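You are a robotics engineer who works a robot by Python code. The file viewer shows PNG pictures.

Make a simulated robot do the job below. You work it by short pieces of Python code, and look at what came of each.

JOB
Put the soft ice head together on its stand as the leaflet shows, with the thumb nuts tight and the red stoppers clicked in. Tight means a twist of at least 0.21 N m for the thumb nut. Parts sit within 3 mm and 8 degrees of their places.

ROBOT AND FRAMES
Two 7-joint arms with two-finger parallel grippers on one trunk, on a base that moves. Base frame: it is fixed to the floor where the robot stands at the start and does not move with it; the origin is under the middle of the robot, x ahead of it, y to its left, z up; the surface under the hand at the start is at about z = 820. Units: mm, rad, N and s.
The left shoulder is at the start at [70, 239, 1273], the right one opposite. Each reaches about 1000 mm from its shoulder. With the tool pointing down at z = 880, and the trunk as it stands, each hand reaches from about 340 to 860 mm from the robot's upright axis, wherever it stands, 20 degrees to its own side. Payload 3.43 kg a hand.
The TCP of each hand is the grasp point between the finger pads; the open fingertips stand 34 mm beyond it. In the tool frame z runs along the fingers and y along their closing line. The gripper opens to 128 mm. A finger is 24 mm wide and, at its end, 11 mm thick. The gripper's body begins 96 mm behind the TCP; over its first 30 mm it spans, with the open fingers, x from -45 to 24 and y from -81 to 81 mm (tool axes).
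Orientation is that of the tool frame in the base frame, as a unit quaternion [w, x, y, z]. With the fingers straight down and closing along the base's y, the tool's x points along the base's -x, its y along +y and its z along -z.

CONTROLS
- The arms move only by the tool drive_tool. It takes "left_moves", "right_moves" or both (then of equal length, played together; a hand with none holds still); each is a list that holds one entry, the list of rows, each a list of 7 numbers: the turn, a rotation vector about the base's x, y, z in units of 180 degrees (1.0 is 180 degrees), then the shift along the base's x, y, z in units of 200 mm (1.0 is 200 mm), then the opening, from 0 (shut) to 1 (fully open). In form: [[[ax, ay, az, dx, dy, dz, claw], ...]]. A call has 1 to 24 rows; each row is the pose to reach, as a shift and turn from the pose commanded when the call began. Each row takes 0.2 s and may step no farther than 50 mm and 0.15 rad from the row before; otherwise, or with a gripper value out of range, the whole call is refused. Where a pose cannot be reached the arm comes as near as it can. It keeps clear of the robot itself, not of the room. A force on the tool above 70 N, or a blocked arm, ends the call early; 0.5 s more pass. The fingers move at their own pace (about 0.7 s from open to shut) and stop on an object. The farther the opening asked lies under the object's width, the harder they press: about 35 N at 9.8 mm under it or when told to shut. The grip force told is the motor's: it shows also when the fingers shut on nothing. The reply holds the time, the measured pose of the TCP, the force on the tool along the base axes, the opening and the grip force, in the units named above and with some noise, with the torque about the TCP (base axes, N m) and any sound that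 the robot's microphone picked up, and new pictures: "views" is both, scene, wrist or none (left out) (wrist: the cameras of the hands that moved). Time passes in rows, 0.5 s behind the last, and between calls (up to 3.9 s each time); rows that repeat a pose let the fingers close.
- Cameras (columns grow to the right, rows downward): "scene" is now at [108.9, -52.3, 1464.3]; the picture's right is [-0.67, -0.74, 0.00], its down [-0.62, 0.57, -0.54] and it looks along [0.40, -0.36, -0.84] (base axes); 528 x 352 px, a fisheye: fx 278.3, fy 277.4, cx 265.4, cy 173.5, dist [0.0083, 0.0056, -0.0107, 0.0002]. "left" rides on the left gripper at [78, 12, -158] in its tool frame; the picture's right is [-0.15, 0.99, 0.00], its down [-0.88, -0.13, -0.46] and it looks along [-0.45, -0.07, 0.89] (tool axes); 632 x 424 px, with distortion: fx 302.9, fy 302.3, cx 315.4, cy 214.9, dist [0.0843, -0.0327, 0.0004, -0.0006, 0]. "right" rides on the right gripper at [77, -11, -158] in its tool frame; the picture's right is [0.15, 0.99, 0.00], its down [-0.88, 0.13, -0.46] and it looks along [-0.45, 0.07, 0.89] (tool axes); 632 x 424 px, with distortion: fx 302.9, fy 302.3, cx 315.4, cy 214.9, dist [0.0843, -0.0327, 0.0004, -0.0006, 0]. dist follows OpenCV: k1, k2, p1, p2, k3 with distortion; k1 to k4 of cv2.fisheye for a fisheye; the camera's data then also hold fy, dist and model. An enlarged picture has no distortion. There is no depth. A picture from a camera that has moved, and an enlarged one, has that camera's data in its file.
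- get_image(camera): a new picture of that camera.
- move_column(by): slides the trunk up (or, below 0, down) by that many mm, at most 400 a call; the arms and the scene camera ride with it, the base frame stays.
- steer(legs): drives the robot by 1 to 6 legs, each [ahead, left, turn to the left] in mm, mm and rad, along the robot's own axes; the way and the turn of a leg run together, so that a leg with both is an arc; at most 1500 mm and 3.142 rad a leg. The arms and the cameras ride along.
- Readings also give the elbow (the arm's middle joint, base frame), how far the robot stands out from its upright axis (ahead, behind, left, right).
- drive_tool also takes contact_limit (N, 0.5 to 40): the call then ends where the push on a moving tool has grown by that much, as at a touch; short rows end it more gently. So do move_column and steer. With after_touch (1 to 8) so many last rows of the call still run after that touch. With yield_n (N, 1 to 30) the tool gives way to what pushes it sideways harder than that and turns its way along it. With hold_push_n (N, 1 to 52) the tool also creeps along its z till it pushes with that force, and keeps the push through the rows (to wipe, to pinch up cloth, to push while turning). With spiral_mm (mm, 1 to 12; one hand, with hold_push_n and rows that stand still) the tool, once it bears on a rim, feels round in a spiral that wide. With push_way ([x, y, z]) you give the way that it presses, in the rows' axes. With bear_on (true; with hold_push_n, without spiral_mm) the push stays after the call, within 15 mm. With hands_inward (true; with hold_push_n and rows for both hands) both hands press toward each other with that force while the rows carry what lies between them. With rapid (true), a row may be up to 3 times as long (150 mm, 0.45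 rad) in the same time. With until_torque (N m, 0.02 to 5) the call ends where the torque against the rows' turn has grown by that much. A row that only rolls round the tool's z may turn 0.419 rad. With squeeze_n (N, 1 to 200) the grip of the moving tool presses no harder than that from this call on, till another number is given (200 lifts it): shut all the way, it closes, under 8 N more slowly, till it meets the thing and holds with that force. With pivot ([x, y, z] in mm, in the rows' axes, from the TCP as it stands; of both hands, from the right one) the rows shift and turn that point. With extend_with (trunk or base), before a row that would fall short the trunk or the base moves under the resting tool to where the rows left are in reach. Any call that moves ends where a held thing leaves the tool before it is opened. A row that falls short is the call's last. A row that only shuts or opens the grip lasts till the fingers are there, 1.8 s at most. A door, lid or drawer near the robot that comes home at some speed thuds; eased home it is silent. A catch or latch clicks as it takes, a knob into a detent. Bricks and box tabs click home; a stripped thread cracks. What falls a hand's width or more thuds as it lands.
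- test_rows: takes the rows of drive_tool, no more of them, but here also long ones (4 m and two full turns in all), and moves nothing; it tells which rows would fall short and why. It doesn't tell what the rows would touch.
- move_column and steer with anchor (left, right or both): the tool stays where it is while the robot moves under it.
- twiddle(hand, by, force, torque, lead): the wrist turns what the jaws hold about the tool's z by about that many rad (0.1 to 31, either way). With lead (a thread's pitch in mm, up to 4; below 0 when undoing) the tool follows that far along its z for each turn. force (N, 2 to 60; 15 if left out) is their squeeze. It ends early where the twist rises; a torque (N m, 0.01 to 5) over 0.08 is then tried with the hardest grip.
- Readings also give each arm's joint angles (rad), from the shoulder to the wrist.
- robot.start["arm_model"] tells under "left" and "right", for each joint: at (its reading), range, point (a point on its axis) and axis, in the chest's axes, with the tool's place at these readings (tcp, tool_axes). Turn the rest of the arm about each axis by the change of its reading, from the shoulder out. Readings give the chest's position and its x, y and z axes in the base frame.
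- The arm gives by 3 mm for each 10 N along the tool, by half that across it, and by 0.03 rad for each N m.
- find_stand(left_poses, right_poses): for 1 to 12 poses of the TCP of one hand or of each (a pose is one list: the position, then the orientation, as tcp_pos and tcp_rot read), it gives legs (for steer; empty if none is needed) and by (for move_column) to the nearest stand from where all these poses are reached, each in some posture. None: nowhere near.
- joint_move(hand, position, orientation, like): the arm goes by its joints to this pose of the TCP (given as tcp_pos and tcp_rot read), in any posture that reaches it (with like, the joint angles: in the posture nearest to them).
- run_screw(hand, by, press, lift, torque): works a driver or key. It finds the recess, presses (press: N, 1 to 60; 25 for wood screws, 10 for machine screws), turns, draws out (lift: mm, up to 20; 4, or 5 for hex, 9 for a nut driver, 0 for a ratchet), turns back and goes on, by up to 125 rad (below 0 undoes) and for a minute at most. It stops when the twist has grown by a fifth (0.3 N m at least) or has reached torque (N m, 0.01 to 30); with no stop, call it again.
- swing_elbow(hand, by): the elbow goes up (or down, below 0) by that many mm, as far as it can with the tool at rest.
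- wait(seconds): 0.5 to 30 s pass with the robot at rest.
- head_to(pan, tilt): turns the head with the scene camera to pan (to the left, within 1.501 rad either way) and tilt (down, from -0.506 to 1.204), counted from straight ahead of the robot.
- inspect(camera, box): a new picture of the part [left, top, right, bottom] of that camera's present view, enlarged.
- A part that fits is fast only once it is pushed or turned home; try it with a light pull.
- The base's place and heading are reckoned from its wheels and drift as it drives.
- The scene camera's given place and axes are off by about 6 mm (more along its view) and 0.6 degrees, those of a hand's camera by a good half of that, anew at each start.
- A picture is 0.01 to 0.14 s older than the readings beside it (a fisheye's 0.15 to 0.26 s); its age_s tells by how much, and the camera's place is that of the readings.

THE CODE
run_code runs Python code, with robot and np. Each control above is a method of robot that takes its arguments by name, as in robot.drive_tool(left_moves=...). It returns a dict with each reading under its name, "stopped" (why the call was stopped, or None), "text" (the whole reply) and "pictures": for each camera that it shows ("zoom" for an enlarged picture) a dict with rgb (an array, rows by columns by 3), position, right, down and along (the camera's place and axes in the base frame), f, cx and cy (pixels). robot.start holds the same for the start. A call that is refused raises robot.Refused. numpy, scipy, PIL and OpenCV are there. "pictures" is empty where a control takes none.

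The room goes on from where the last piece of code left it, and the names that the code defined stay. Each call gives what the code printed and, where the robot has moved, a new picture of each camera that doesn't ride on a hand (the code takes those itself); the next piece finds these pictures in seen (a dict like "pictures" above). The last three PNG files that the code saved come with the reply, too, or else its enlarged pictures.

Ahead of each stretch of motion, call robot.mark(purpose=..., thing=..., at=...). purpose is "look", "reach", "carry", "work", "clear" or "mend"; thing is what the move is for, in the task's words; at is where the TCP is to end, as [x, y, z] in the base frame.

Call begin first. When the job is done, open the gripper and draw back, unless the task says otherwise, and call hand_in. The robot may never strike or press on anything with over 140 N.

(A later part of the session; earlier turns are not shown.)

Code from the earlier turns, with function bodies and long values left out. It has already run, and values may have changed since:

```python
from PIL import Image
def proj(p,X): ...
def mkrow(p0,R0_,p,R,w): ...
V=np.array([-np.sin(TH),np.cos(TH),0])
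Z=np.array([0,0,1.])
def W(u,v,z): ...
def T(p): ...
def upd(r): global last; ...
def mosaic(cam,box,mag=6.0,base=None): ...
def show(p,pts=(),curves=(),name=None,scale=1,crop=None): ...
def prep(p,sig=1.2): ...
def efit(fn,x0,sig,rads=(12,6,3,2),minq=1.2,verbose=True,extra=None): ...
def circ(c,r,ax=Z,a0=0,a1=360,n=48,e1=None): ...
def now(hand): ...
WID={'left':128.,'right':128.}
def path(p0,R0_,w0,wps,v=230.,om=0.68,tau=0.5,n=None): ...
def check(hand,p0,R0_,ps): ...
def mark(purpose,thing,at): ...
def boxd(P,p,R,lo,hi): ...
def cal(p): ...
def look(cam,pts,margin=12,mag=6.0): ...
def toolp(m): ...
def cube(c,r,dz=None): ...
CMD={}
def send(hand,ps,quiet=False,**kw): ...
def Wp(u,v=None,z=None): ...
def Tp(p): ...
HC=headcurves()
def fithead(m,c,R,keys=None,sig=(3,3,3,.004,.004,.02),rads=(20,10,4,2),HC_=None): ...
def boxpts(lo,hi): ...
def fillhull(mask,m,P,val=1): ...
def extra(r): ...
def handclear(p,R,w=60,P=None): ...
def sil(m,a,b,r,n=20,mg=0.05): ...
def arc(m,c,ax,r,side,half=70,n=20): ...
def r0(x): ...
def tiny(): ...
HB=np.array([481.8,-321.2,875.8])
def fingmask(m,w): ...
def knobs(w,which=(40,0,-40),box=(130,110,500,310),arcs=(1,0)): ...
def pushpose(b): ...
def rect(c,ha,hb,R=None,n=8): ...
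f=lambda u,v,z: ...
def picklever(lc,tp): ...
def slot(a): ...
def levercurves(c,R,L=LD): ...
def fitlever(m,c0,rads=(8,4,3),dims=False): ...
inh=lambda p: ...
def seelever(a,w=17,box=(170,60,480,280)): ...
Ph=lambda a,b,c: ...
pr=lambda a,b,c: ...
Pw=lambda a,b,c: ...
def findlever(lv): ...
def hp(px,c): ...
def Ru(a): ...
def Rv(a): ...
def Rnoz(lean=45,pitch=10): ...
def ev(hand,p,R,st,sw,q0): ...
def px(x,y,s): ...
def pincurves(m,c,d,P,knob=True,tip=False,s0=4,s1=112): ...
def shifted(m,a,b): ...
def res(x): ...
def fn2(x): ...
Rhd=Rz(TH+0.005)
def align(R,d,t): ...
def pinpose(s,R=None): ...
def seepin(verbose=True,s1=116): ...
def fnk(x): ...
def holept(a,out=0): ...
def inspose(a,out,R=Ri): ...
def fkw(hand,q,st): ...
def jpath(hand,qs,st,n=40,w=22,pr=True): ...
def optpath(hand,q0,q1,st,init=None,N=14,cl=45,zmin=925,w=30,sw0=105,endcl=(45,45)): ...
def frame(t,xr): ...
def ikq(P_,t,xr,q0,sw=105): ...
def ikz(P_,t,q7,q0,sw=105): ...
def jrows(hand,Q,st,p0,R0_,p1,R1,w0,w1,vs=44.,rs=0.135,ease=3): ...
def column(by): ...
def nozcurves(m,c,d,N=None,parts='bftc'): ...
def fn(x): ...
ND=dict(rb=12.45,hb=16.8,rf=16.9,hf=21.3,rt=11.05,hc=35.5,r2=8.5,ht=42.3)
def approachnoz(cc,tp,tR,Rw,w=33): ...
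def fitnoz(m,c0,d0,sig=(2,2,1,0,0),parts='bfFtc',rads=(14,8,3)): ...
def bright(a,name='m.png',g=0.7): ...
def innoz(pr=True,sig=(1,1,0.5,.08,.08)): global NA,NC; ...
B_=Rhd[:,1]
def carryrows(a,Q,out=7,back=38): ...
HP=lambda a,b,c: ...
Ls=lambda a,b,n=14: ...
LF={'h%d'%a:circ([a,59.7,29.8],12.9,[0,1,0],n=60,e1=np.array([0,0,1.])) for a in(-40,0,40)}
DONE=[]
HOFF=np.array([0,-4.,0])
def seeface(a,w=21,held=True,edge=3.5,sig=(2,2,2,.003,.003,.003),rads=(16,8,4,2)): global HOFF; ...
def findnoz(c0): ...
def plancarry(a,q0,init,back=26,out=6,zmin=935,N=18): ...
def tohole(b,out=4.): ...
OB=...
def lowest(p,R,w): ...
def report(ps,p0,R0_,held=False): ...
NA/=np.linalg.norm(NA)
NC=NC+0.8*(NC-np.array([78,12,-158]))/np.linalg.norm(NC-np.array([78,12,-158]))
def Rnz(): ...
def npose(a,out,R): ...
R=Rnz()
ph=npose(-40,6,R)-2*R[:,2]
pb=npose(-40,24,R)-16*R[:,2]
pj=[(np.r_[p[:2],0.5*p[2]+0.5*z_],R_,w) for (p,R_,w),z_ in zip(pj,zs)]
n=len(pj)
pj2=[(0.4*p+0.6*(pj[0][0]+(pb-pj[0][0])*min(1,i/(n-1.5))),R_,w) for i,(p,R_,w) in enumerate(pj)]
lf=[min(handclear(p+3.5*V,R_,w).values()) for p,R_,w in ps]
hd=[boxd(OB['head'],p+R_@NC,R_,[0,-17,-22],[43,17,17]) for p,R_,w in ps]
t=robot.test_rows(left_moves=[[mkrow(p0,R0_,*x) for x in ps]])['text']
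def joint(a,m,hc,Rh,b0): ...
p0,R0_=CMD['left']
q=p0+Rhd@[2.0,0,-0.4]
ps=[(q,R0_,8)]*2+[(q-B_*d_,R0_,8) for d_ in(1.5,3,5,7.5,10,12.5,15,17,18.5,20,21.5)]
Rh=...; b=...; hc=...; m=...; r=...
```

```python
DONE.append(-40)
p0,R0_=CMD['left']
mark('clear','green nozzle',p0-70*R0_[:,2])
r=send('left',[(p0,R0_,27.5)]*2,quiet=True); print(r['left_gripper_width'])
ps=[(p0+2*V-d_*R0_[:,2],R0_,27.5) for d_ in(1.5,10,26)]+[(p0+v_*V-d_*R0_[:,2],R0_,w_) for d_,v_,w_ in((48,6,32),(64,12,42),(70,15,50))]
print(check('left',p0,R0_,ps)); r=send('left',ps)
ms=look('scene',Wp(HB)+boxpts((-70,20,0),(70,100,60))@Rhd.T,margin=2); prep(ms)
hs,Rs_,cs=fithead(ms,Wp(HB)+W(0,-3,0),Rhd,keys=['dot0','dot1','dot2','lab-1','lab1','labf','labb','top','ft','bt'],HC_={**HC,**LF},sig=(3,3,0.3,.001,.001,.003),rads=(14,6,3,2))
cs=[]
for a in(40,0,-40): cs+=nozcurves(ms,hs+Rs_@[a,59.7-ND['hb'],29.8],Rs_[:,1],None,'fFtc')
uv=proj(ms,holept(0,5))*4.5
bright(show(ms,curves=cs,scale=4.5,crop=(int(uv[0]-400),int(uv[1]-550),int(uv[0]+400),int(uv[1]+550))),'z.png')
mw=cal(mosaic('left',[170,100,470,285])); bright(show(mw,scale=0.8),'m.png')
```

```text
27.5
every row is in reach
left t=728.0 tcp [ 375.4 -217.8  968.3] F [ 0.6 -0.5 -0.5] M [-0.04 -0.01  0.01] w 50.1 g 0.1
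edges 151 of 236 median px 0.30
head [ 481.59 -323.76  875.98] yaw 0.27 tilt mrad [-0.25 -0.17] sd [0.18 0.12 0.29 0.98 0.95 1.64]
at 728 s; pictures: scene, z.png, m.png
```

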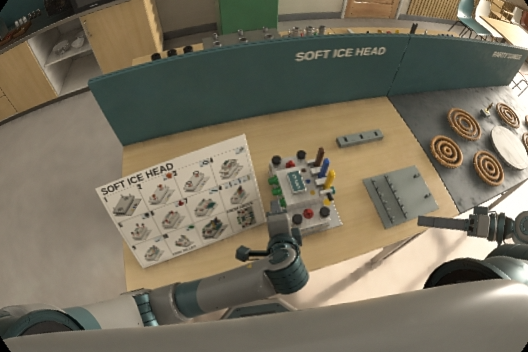

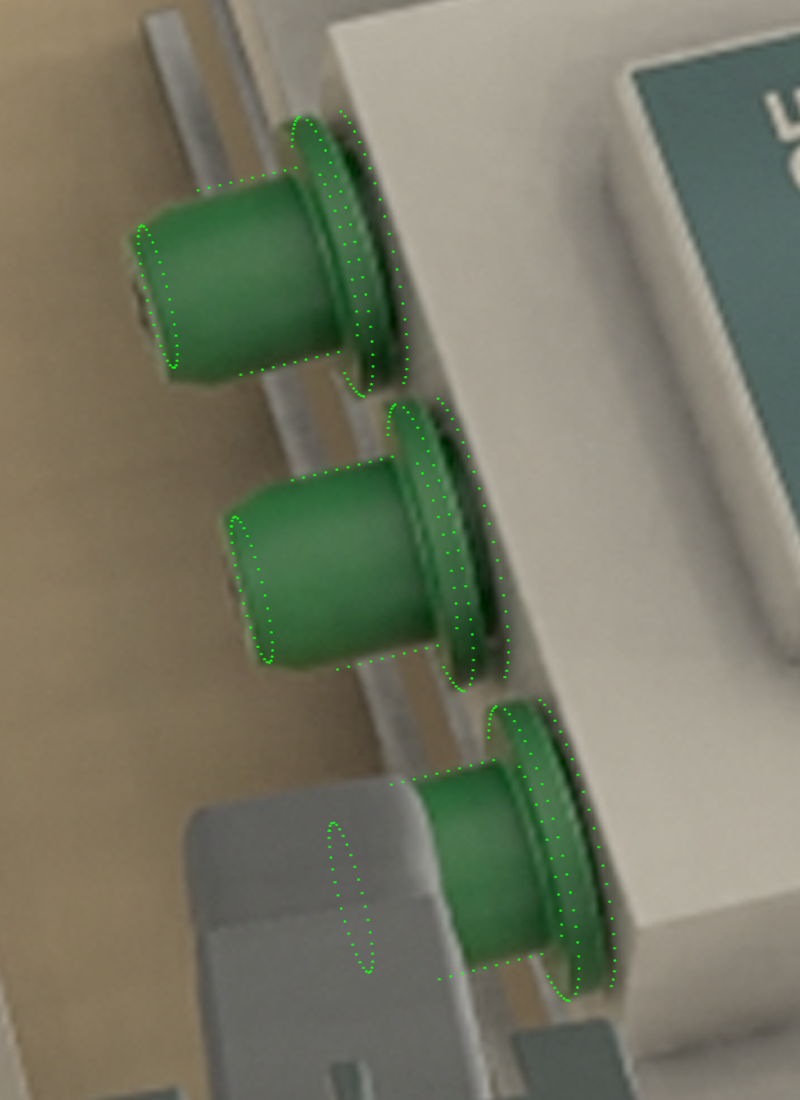

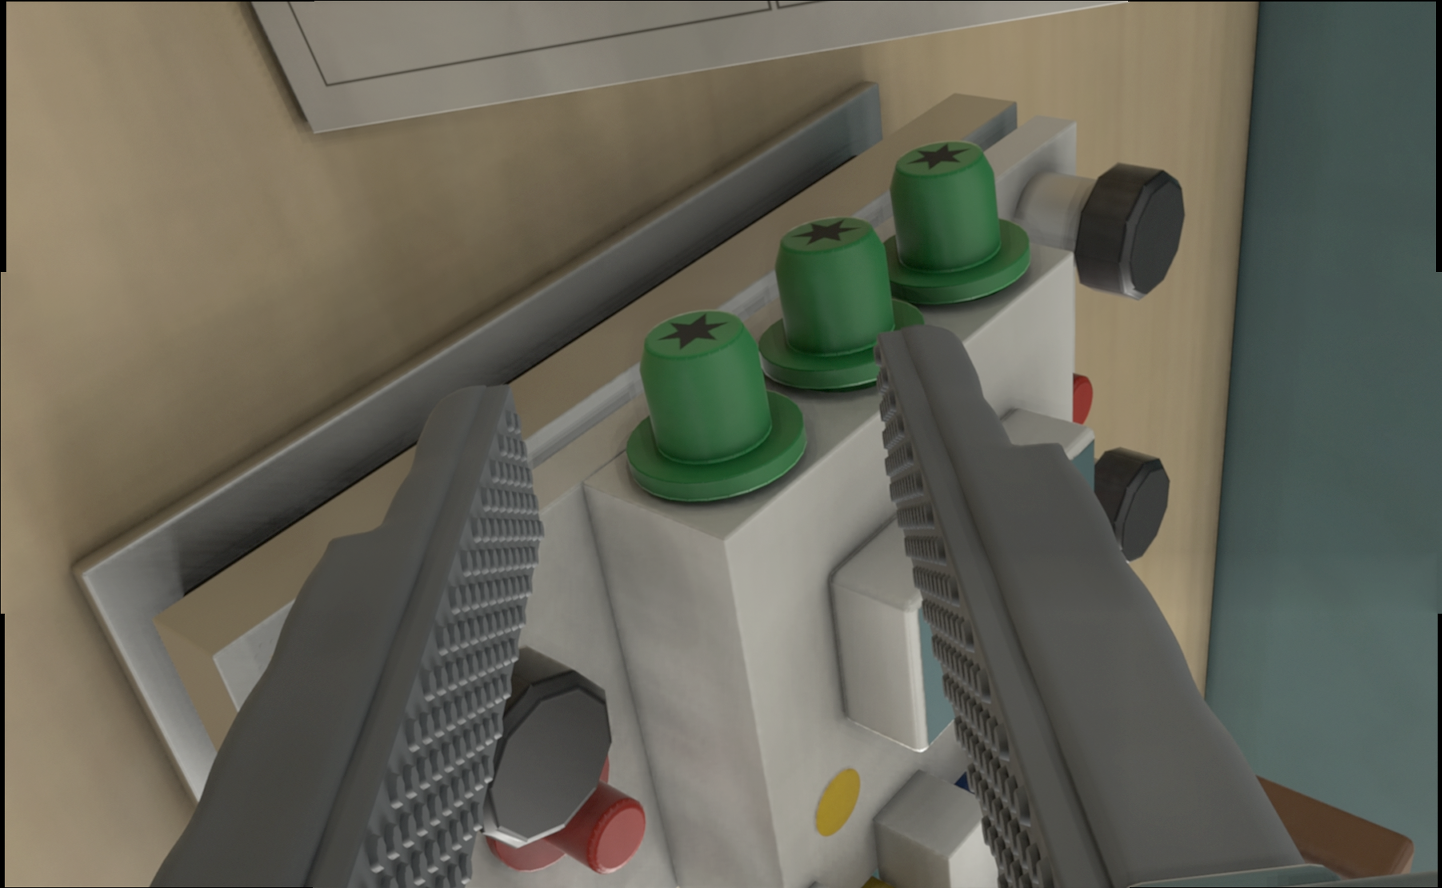

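```python
def measnoz(usewrist=True,x0=None):
    ms=look('scene',Wp(HB)+boxpts((-70,20,0),(70,100,60))@Rhd.T,margin=2); prep(ms)
    tp,tR=now('left'); mk=np.ones(ms['rgb'].shape[:2],np.uint8)
    fillhull(mk,ms,tp+boxpts((-13,-45,-96),(13,45,36))@tR.T,0); fillhull(mk,ms,tp+boxpts((-47,-85,-170),(27,85,-90))@tR.T,0); ms['mask']=mk>0
    hs,Rs_,cs=fithead(ms,Wp(HB)+W(0,-3,0),Rhd,keys=['dot0','dot1','dot2','lab-1','lab1','labf','labb','top','ft','bt'],HC_={**HC,**LF},sig=(3,3,0.3,.001,.001,.003),rads=(14,6,3,2))
    views=[(ms,hs,Rs_)]
    if usewrist:
        mw=cal(mosaic('left',[170,100,470,285])); prep(mw); fm=fingmask(mw,WID['left']); mk=fm.astype(np.uint8)
        for aa in(-40,0,40):
            for h0,h1,r_ in((0,7,19),(4,28,13)): fillhull(mk,mw,np.vstack([circ(holept(aa,h_)+W(*HOFF),r_,B_) for h_ in(h0,h1)]),0)
        mw['mask']=mk>0
        hw,Rw,cs=fithead(mw,Wp(HB)+W(0,-3.5,1),Rhd,keys=[k for k in LF if k[0]!='h']+['dot0'],HC_={**HC,**LF},sig=(2,2,2,.003,.003,.003),rads=(16,8,4,2)); mw['mask']=fm; mw['hc']=cs
        views.append((mw,hw,Rw))
    res={}; allc={id(v[0]):[] for v in views}
    for a in(40,0,-40):
        def fn(x):
            d=np.array([x[3],1,x[4]]); d/=np.linalg.norm(d); c=np.array([a,59.7,29.8])+x[:3]-ND['hb']*d
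            return [(m,k) for m,h_,R_ in views for k in nozcurves(m,h_+R_@c,R_@d,None,'fFtc')]
        x=efit(fn,np.array([0,1.,-.3,0,-.03]),[.4,2,.5,.02,.05],rads=(10,6,3,2),minq=0.35,verbose=False); res[a]=x
        print(a,'flange centre off',x[:3].round(2),'tilt deg',np.rad2deg(x[3:]).round(1),'edges',sum(p[0] for p in efit.per))
        for m,k in fn(x): allc[id(m)].append(k)
    uv=proj(ms,holept(0,5))*4
    bright(show(ms,curves=allc[id(ms)],scale=4,crop=(int(uv[0]-350),int(uv[1]-480),int(uv[0]+300),int(uv[1]+480))),'z.png')
    if usewrist:
        uv=proj(mw,holept(0,5))*1.4; bright(show(mw,curves=allc[id(mw)]+mw['hc'],scale=1.4,crop=(int(uv[0]-600),int(uv[1]-450),int(uv[0]+550),int(uv[1]+500))),'m.png')
    return res,views
res1,views1=measnoz()
```

```text
edges 130 of 236 median px 0.34
head [ 481.67 -323.8   875.92] yaw 0.26 tilt mrad [-0.21 -0.17] sd [0.18 0.13 0.29 0.98 0.95 1.77]
edges 73 of 476 median px 0.26
head [ 480.42 -325.35  876.95] yaw 0.51 tilt mrad [-6.87  7.09] sd [0.22 0.18 0.17 1.31 0.8  0.92]
40 flange centre off [0.2  1.   0.17] tilt deg [-0.2 -4.5] edges 105
0 flange centre off [0.46 1.05 0.13] tilt deg [ 3.  -5.2] edges 114
-40 flange centre off [0.59 0.37 0.2 ] tilt deg [ 0.5 -2.7] edges 71
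at 728 s; pictures: z.png, m.png
```

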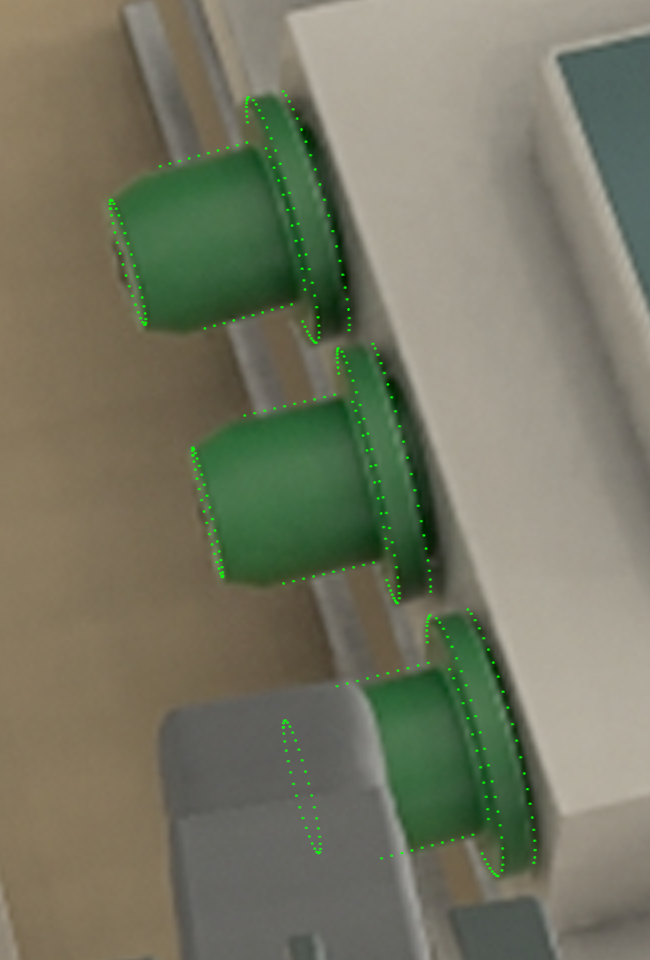

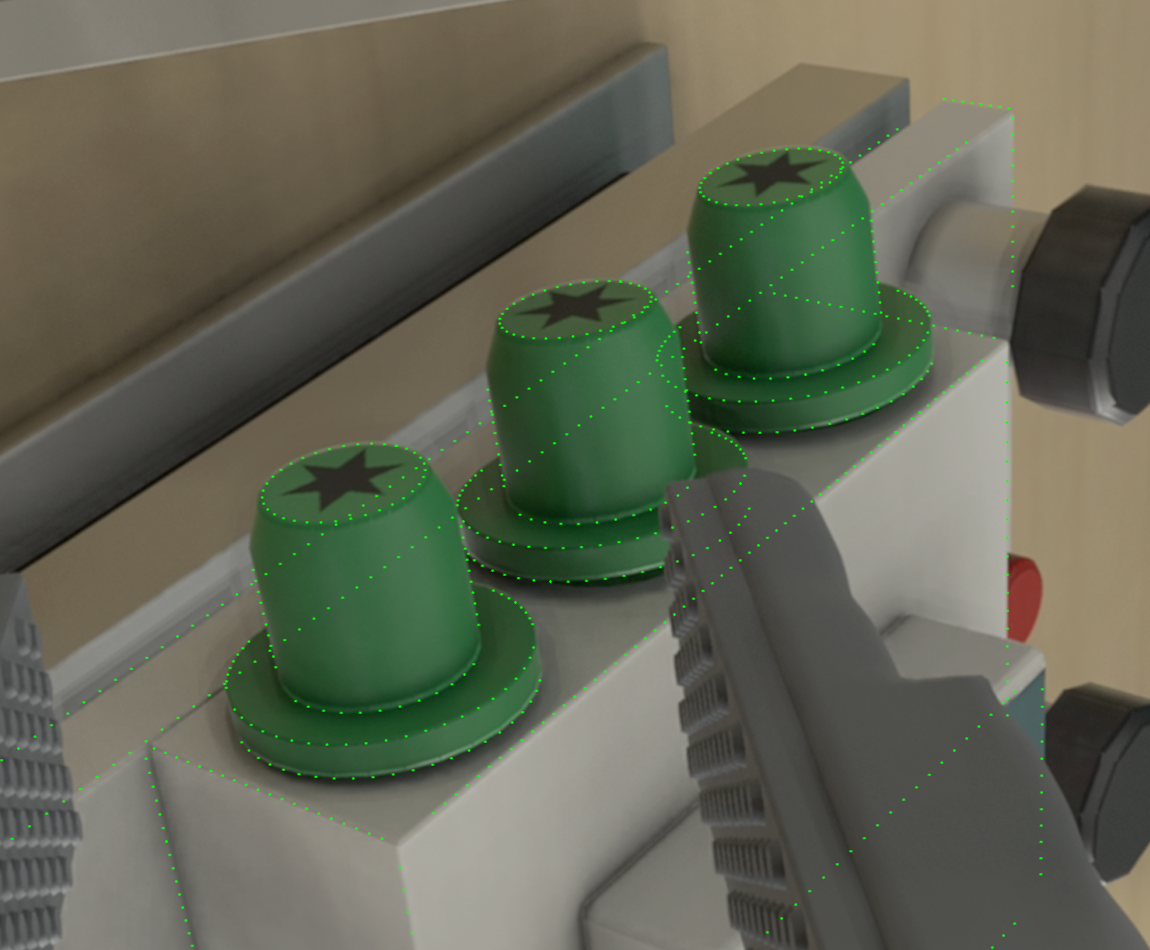

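```python
pA=look('left',[holept(a_,h_)+W(*HOFF)+d_ for a_ in(-60,60) for h_ in(0,30) for d_ in(20*Z,-20*Z)],margin=2)
r=upd(robot.wait(seconds=15)); print(r.get('heard'))
pB=look('left',[holept(a_,h_)+W(*HOFF)+d_ for a_ in(-60,60) for h_ in(0,30) for d_ in(20*Z,-20*Z)],margin=2)
res2,views2=measnoz()
print(pA['rgb'].shape,pB['rgb'].shape,np.array(pA['position'])-pB['position'])
hh=min(pA['rgb'].shape[0],pB['rgb'].shape[0]); ww=min(pA['rgb'].shape[1],pB['rgb'].shape[1])
A1=pA['rgb'][:hh,:ww].astype(float); B1=pB['rgb'][:hh,:ww].astype(float); B1*=A1.mean()/B1.mean()
Image.fromarray(np.clip(128+4*(B1-A1),0,255).astype(np.uint8)).save('d.png')
```

```text
None
edges 132 of 236 median px 0.29
head [ 481.56 -323.64  875.94] yaw 0.24 tilt mrad [-0.24 -0.17] sd [0.18 0.13 0.29 0.98 0.95 1.76]
edges 68 of 476 median px 0.28
head [ 480.39 -325.23  877.03] yaw 0.54 tilt mrad [-7.02  7.27] sd [0.26 0.18 0.2  1.3  0.88 0.94]
40 flange centre off [0.2  0.94 0.02] tilt deg [-0.  -3.9] edges 92
0 flange centre off [ 0.6   0.95 -0.03] tilt deg [ 3.1 -5.1] edges 118
-40 flange centre off [0.63 0.32 0.16] tilt deg [ 0.7 -2.9] edges 68
(577, 706, 3) (577, 706, 3) [0.5 0.3 0.5]
at 743 s; pictures: scene, z.png, m.png, d.png
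```

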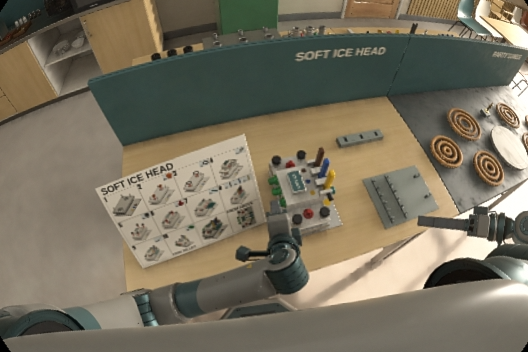

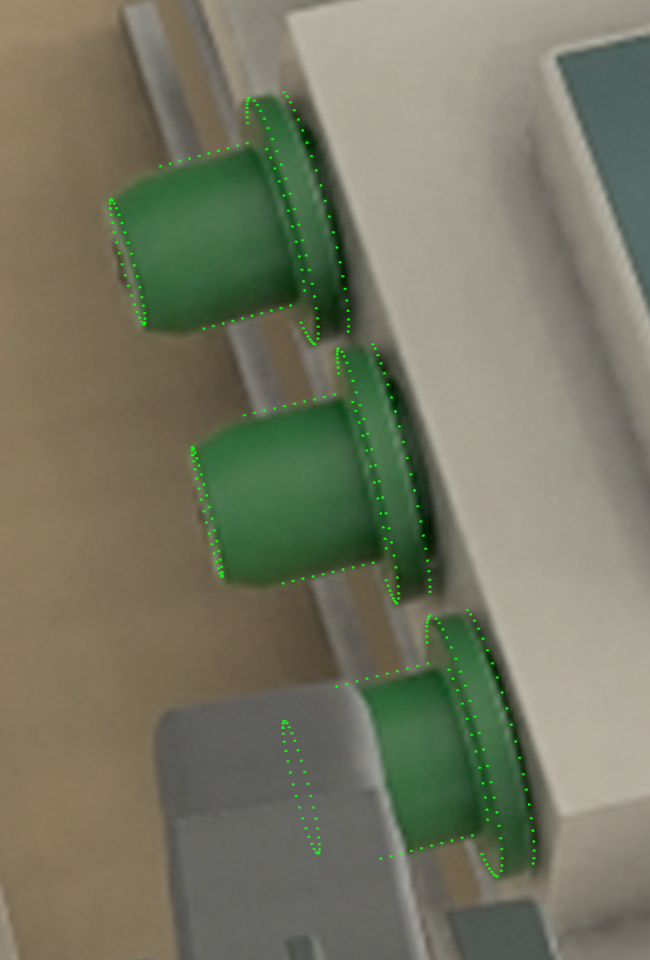

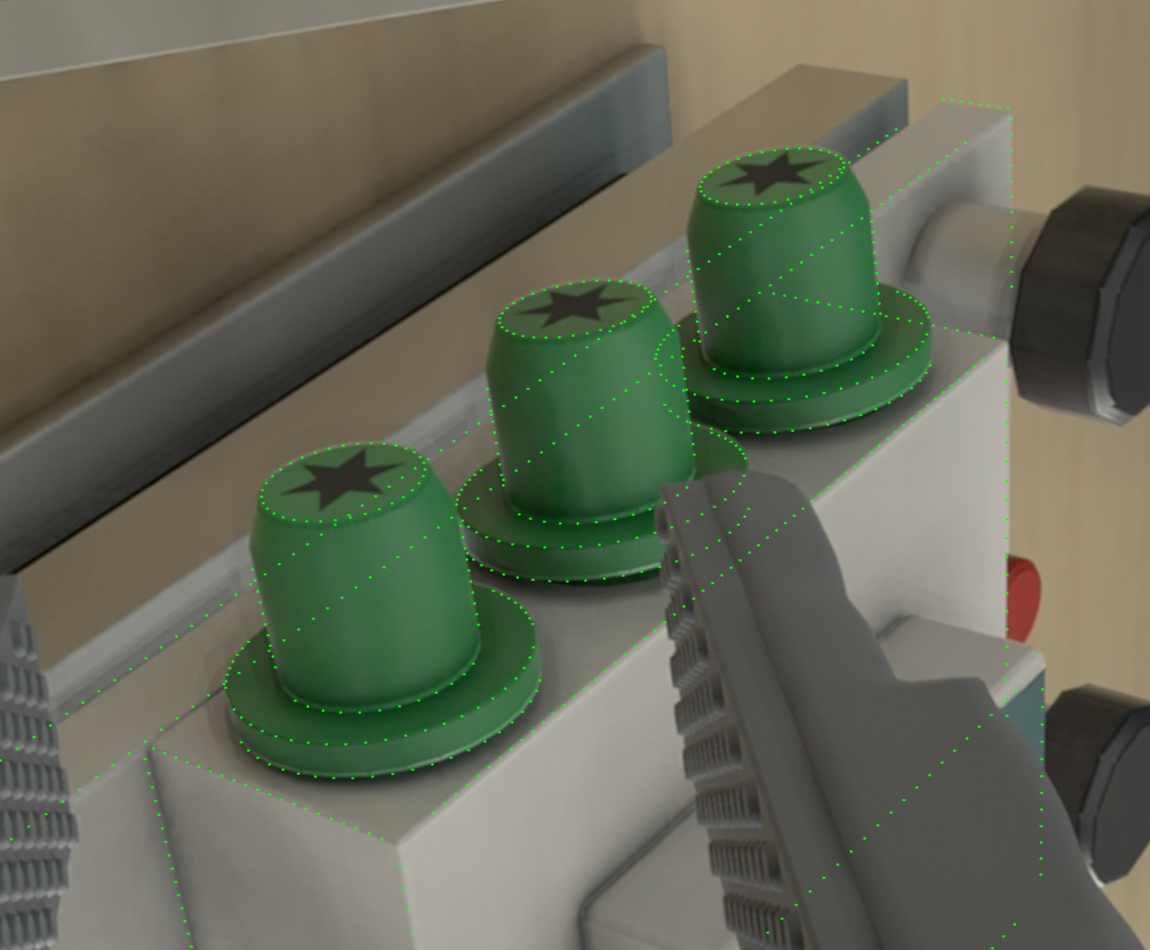

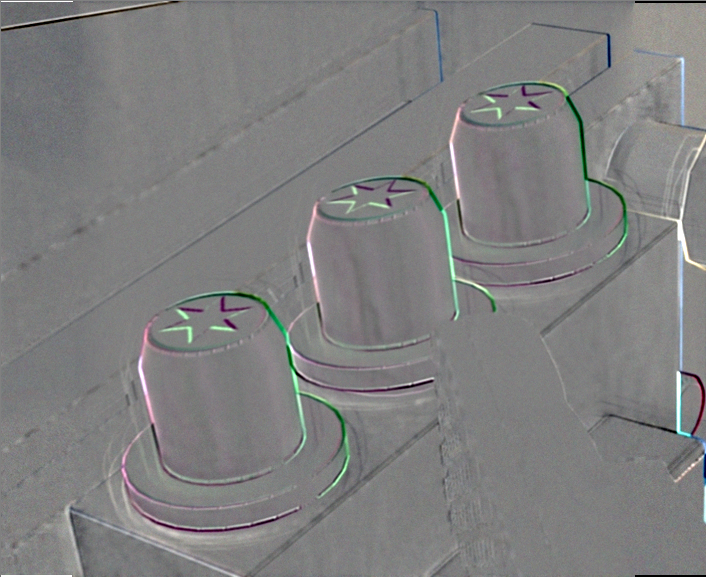

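```python
mw_,hw,Rw=views2[1]; tp,tR=now('left'); p0,R0_=CMD['left']
tipc=hw+Rw@[0,59.7+26.5,30.5]
tg=tipc+B_*5-tR@np.array([-12,0,32.5])      # the fingers' side, just behind their ends, 5 mm off the tip
dl=tg-tp; print(T(dl),tR.T@dl)
ph=p0+dl
ps=path(p0,R0_,WID['left'],[(ph-30*R0_[:,2]-3*V,R0_,0,90),(ph,R0_,0,60)],tau=0.3)
OB['nozs']=np.vstack([circ(hw+Rw@[a_,59.7+h_,29],r_,B_) for a_ in(-40,0,40) for h_,r_ in((5.5,17),(19,11),(27,9))])
for p,R_,w in ps: print(Tp(p).round(),round(w),'leaf',int(handclear(p+3.5*V,R_,w-18)['fing']),'noz',round(boxd(OB['nozs'],p+(tp-p0),R_,[-12,-w/2-11,-9],[12,w/2+11,35.3]),1),round(boxd(OB['nozs'],p+(tp-p0),R_,[-12.5,-w/2-16,-96],[12.5,w/2+16,-9]),1))
print(check('left',p0,R0_,ps)); tiny()
```

```text
[ 84.     3.16 -41.29] [18.07 25.9  88.16]
[ 381. -214.  965.] 46 leaf 73 noz 43.3 85.8
[ 395. -213.  960.] 34 leaf 60 noz 30.7 73.5
[ 411. -211.  954.] 21 leaf 44 noz 15.5 59.7
[ 427. -210.  948.] 8 leaf 29 noz 6.3 44.9
[ 440. -209.  942.] 1 leaf 15 noz 9.9 33.4
[ 449. -210.  934.] 0 leaf 5 noz 5.9 23.5
[ 456. -211.  928.] 0 leaf 1 noz 4.2 16.3
[ 459. -211.  925.] 0 leaf 1 noz 3.9 14.2
every row is in reach
at 743 s; pictures: scene, none.png
```

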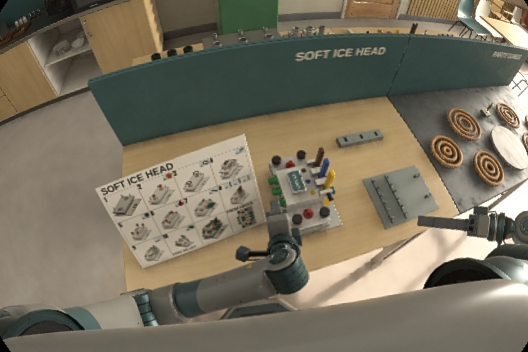

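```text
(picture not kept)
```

```python
CMD['left']=(tp,R0_); p0=tp; ph=tg-0.5*B_
ps=path(p0,R0_,0,[(ph-48*R0_[:,2]-3*V,R0_,0,80),(ph,R0_,0,70)],tau=0.3)
lf=[handclear(p+3.5*V,R_,w-18)['fing'] for p,R_,w in ps]; nz=[boxd(OB['nozs'],p,R_,[-12,-12,-96],[12,12,35.3]) for p,R_,w in ps]; print(np.round(lf),np.round(nz))
mark('mend','green nozzle',ph-5*B_)
if min(lf)>4 and min(nz)>3:
    r=send('left',ps[:-3]); r=send('left',ps[-3:],contact_limit=3); print(r['stopped'])
mw=look('left',cube(tipc,32,1),margin=4); tp,tR=toolp(mw); print('tip in tool',tR.T@(tipc-tp))
bright(show(mw,pts=[tipc,tp+tR@[-12,0,32.5]],scale=1.2),'m.png')
ms=look('scene',cube(holept(0,18),45,1),margin=0); uv=proj(ms,holept(0,18))*4
bright(show(ms,scale=4,crop=(int(uv[0]-400),int(uv[1]-450),int(uv[0]+400),int(uv[1]+450))),'z.png')
```

```text
[83. 72. 58. 45. 32. 21. 11.  8.  8.] [45. 36. 25. 17. 12. 10.  6.  4.  3.]
left t=744.8 tcp [ 439.  -213.7  943.5] F [-0.3  0.1  0.1] M [-0.03 -0.01  0.01] w 0.0 g 25.8
left t=746.7 tcp [ 458.6 -214.9  926.6] F [-0.1  0.2 -0.9] M [ 0.01 -0.01  0.03] w 0.0 g 25.9
None
tip in tool [-18.14  -0.14  32.88]
at 747 s; pictures: scene, m.png, z.png
```

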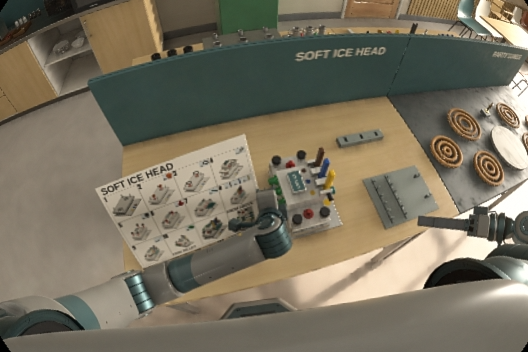

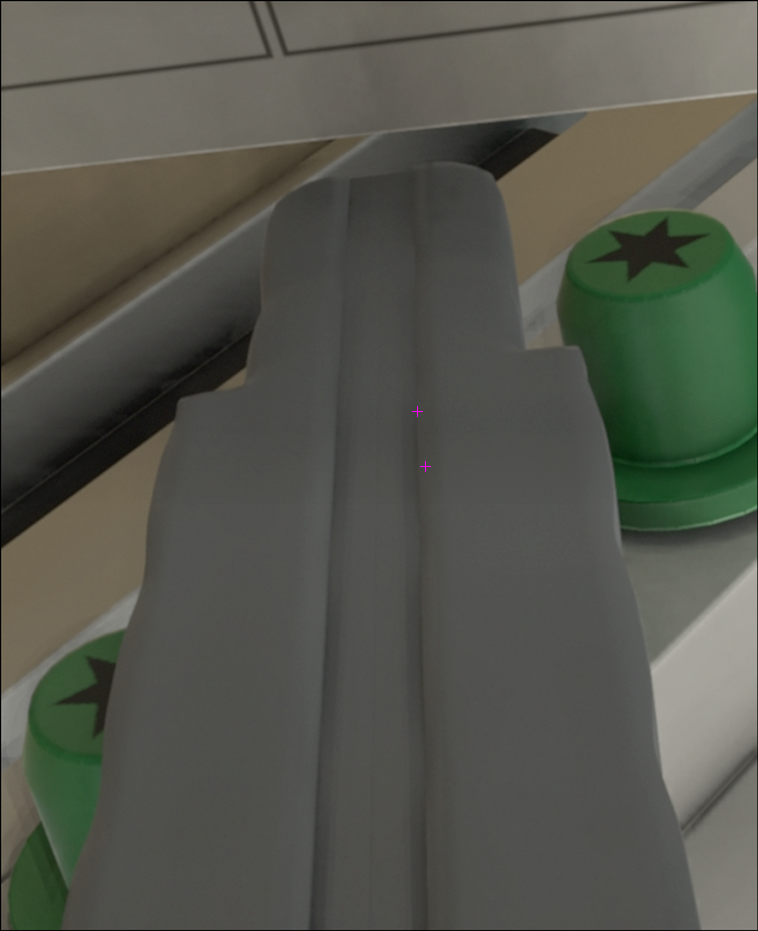

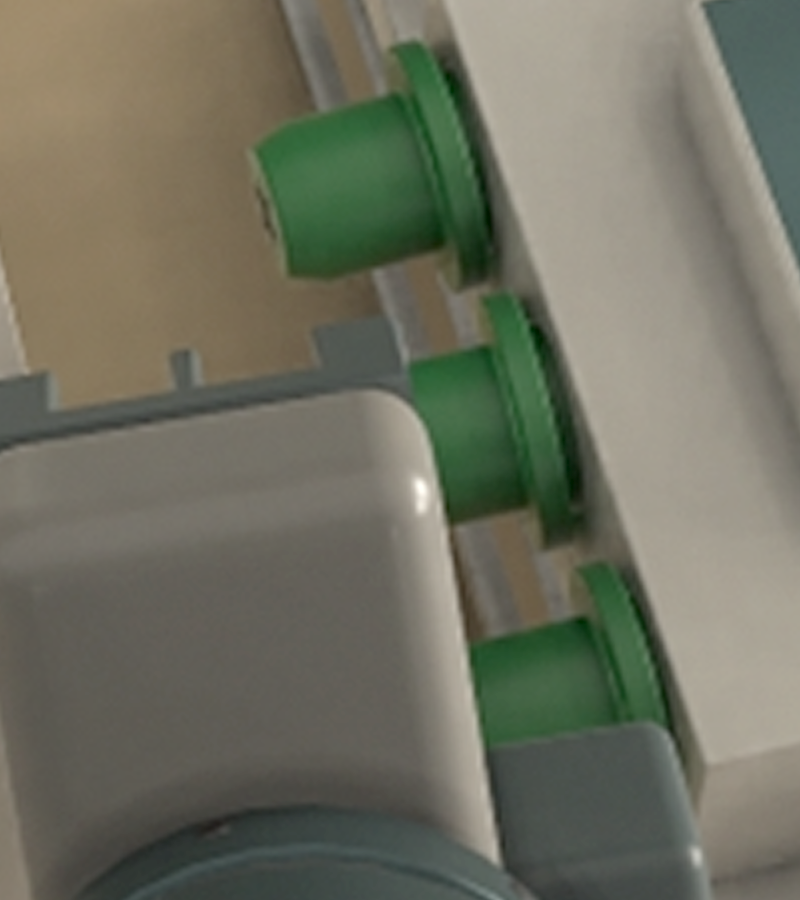

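```python
p0,R0_=CMD['left']; up=Rhd@np.array([-0.55,0,0.83])
ps=[(p0,R0_,0)]*5+[(p0+up*d_,R0_,0) for d_ in(1,2,2.8,2.8,2.8)]
r=send('left',ps,hold_push_n=6,push_way=[float(v) for v in -B_]); extra(r); print(r.get('heard'),T(r['left_ft_force']),Tp(tp),Tp(now('left')[0]))
ms=look('scene',cube(holept(0,18),45,1),margin=0); uv=proj(ms,holept(0,18))*4
bright(show(ms,scale=4,crop=(int(uv[0]-400),int(uv[1]-450),int(uv[0]+400),int(uv[1]+450))),'z.png')
```

```text
left t=748.9 tcp [ 457.4 -220.3  929. ] F [0.1 6.8 0.1] M [0.12 0.03 0.14] w 0.0 g 26.0
["left joints allow a turn about the tool's z of: [4.189, -1.745]"]
None [0.14 6.78 0.1 ] [ 457.72 -215.54  926.9 ] [ 456.39 -221.23  928.62]
at 749 s; pictures: scene, z.png
```

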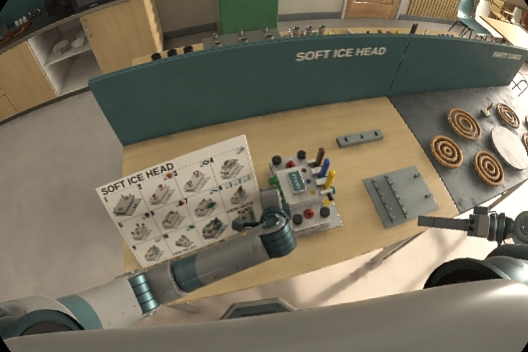

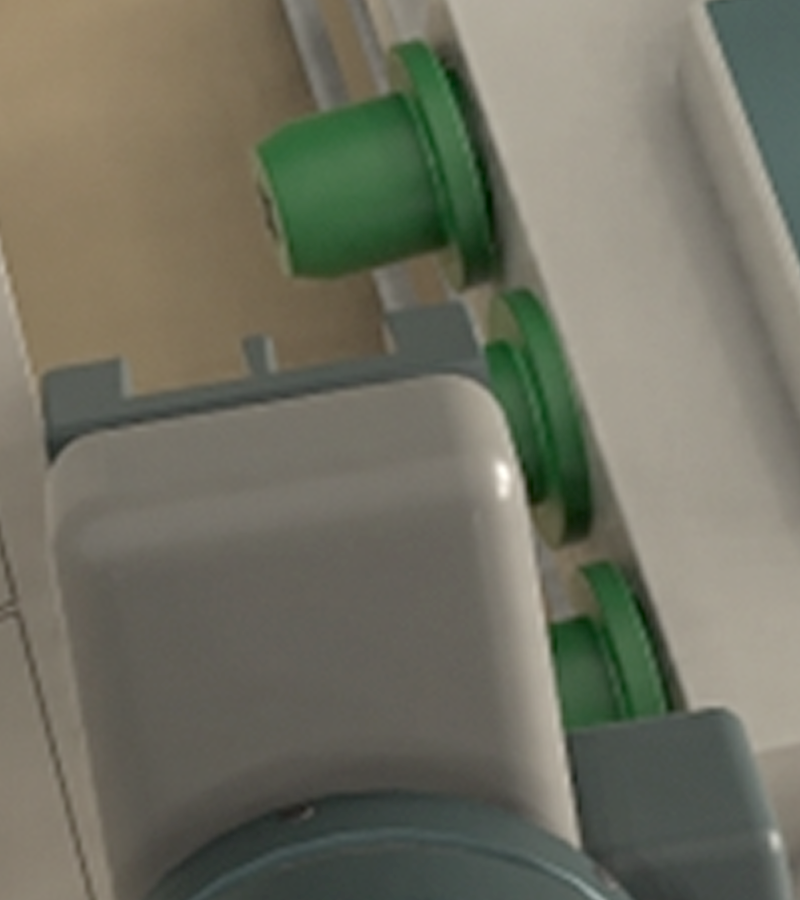

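```python
p0,R0_=CMD['left']; t_=R0_[:,2]
mark('clear','green nozzle',p0-85*t_+8*V)
ps=[(p0+B_*d_,R0_,0) for d_ in(0.7,1.4,2.1,2.8,3.6,4.5,5.5)]+[(p0+B_*v_-t_*d_,R0_,w_) for v_,d_,w_ in((6,5,0),(5,17,0),(4,38,0),(5,62,15),(7,80,45),(8,86,60),(8,86,60))]
print([int(handclear(p+5*V,R_,w-18)['fing']) for p,R_,w in ps])
r=send('left',ps)
res3,views3=measnoz()
```

```text
[10, 9, 8, 8, 7, 6, 5, 5, 12, 31, 52, 65, 69, 69]
left t=751.9 tcp [ 395.1 -202.1  986.8] F [-0.4 -0.1 -0.8] M [0.03 0.   0.03] w 60.4 g 0.0
edges 131 of 236 median px 0.34
head [ 481.59 -323.93  875.84] yaw 0.29 tilt mrad [-0.26 -0.55] sd [0.18 0.13 0.29 0.97 0.95 1.82]
edges 85 of 476 median px 0.14
head [ 479.91 -323.76  877.73] yaw 0.27 tilt mrad [-2.95  4.9 ] sd [0.19 0.24 0.14 1.32 0.83 1.18]
40 flange centre off [ 0.57  0.44 -0.6 ] tilt deg [-0.5 -3.5] edges 92
0 flange centre off [0.48 0.96 0.09] tilt deg [-0.6 -4.8] edges 76
-40 flange centre off [ 0.67 -0.07 -0.18] tilt deg [ 0.4 -2.7] edges 44
at 752 s; pictures: scene, z.png, m.png
```

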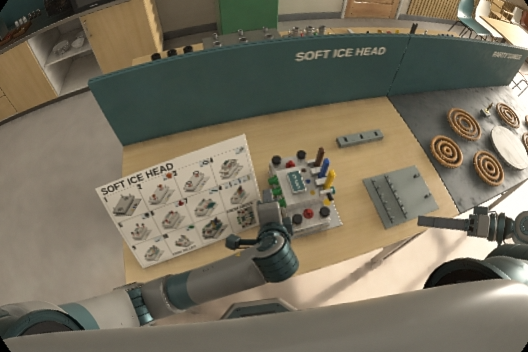

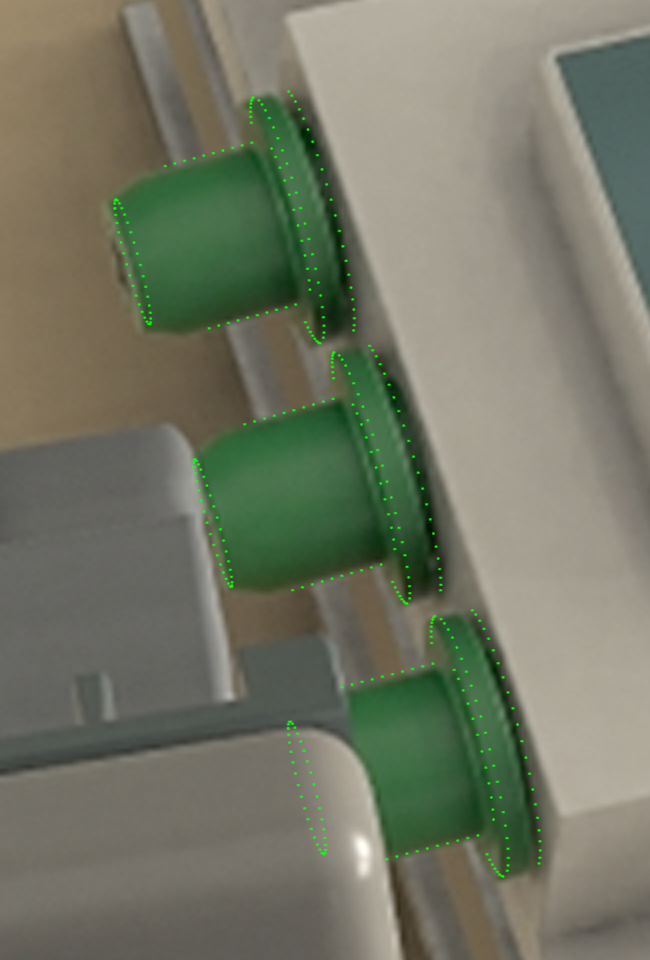

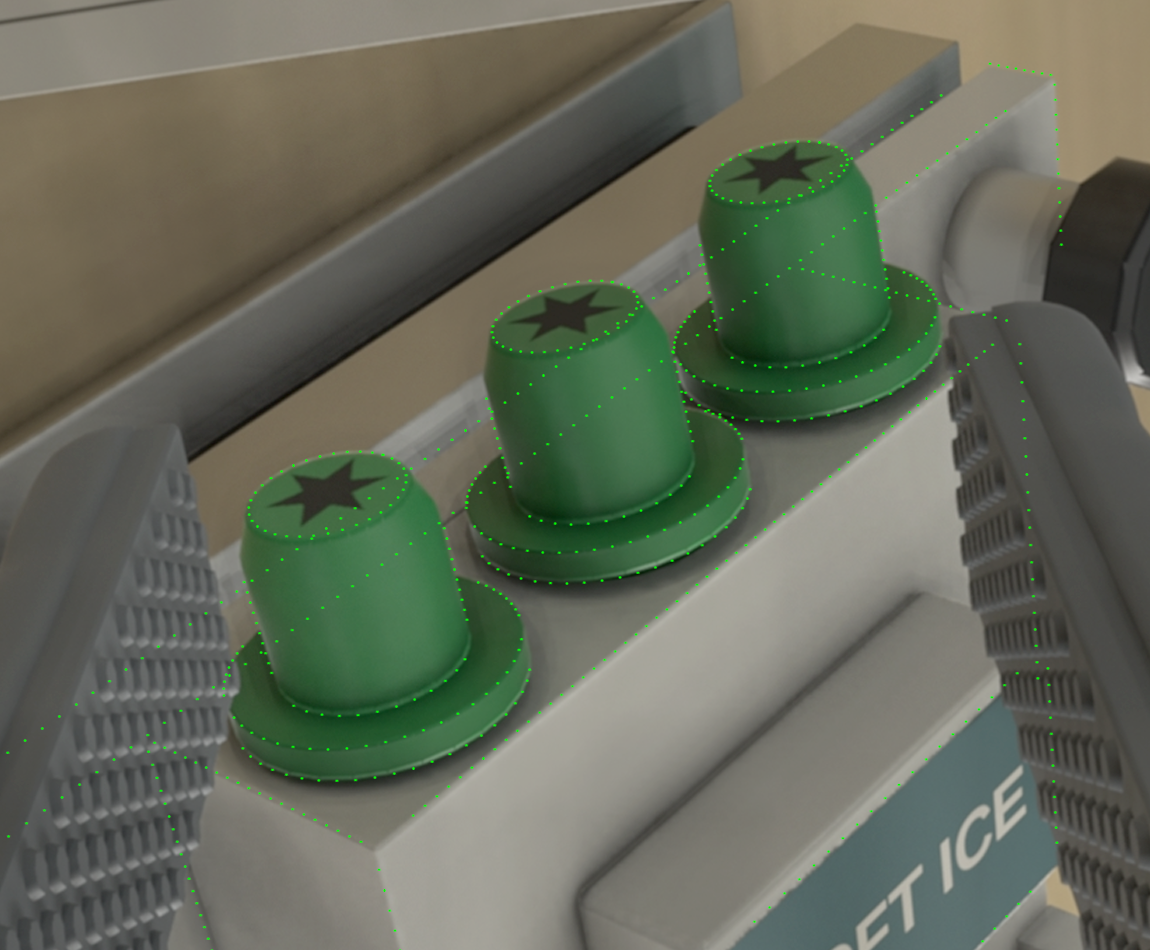

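```python
box=Wp(HB)+boxpts((-130,-105,-15),(130,65,150))@Rhd.T
p=robot.get_image(camera='right')['pictures']['right']; p['cam']='right'; print(proj(cal(p),box).round())
mr=look('right',box,margin=3); print(mr['rgb'].shape,Tp(mr['position']))
bright(show(mr,scale=1.0),'m.png',0.8)
ms=look('scene',box,margin=2); bright(show(ms,scale=1.5),'z.png',0.8)
```

```text
[[284.  95.]
 [358. 181.]
 [376.  59.]
 [450. 129.]
 [281. 194.]
 [326. 255.]
 [342. 162.]
 [388. 215.]]
(1208, 1051, 3) [  53.23 -624.   1146.92]
at 752 s; pictures: m.png, z.png
```

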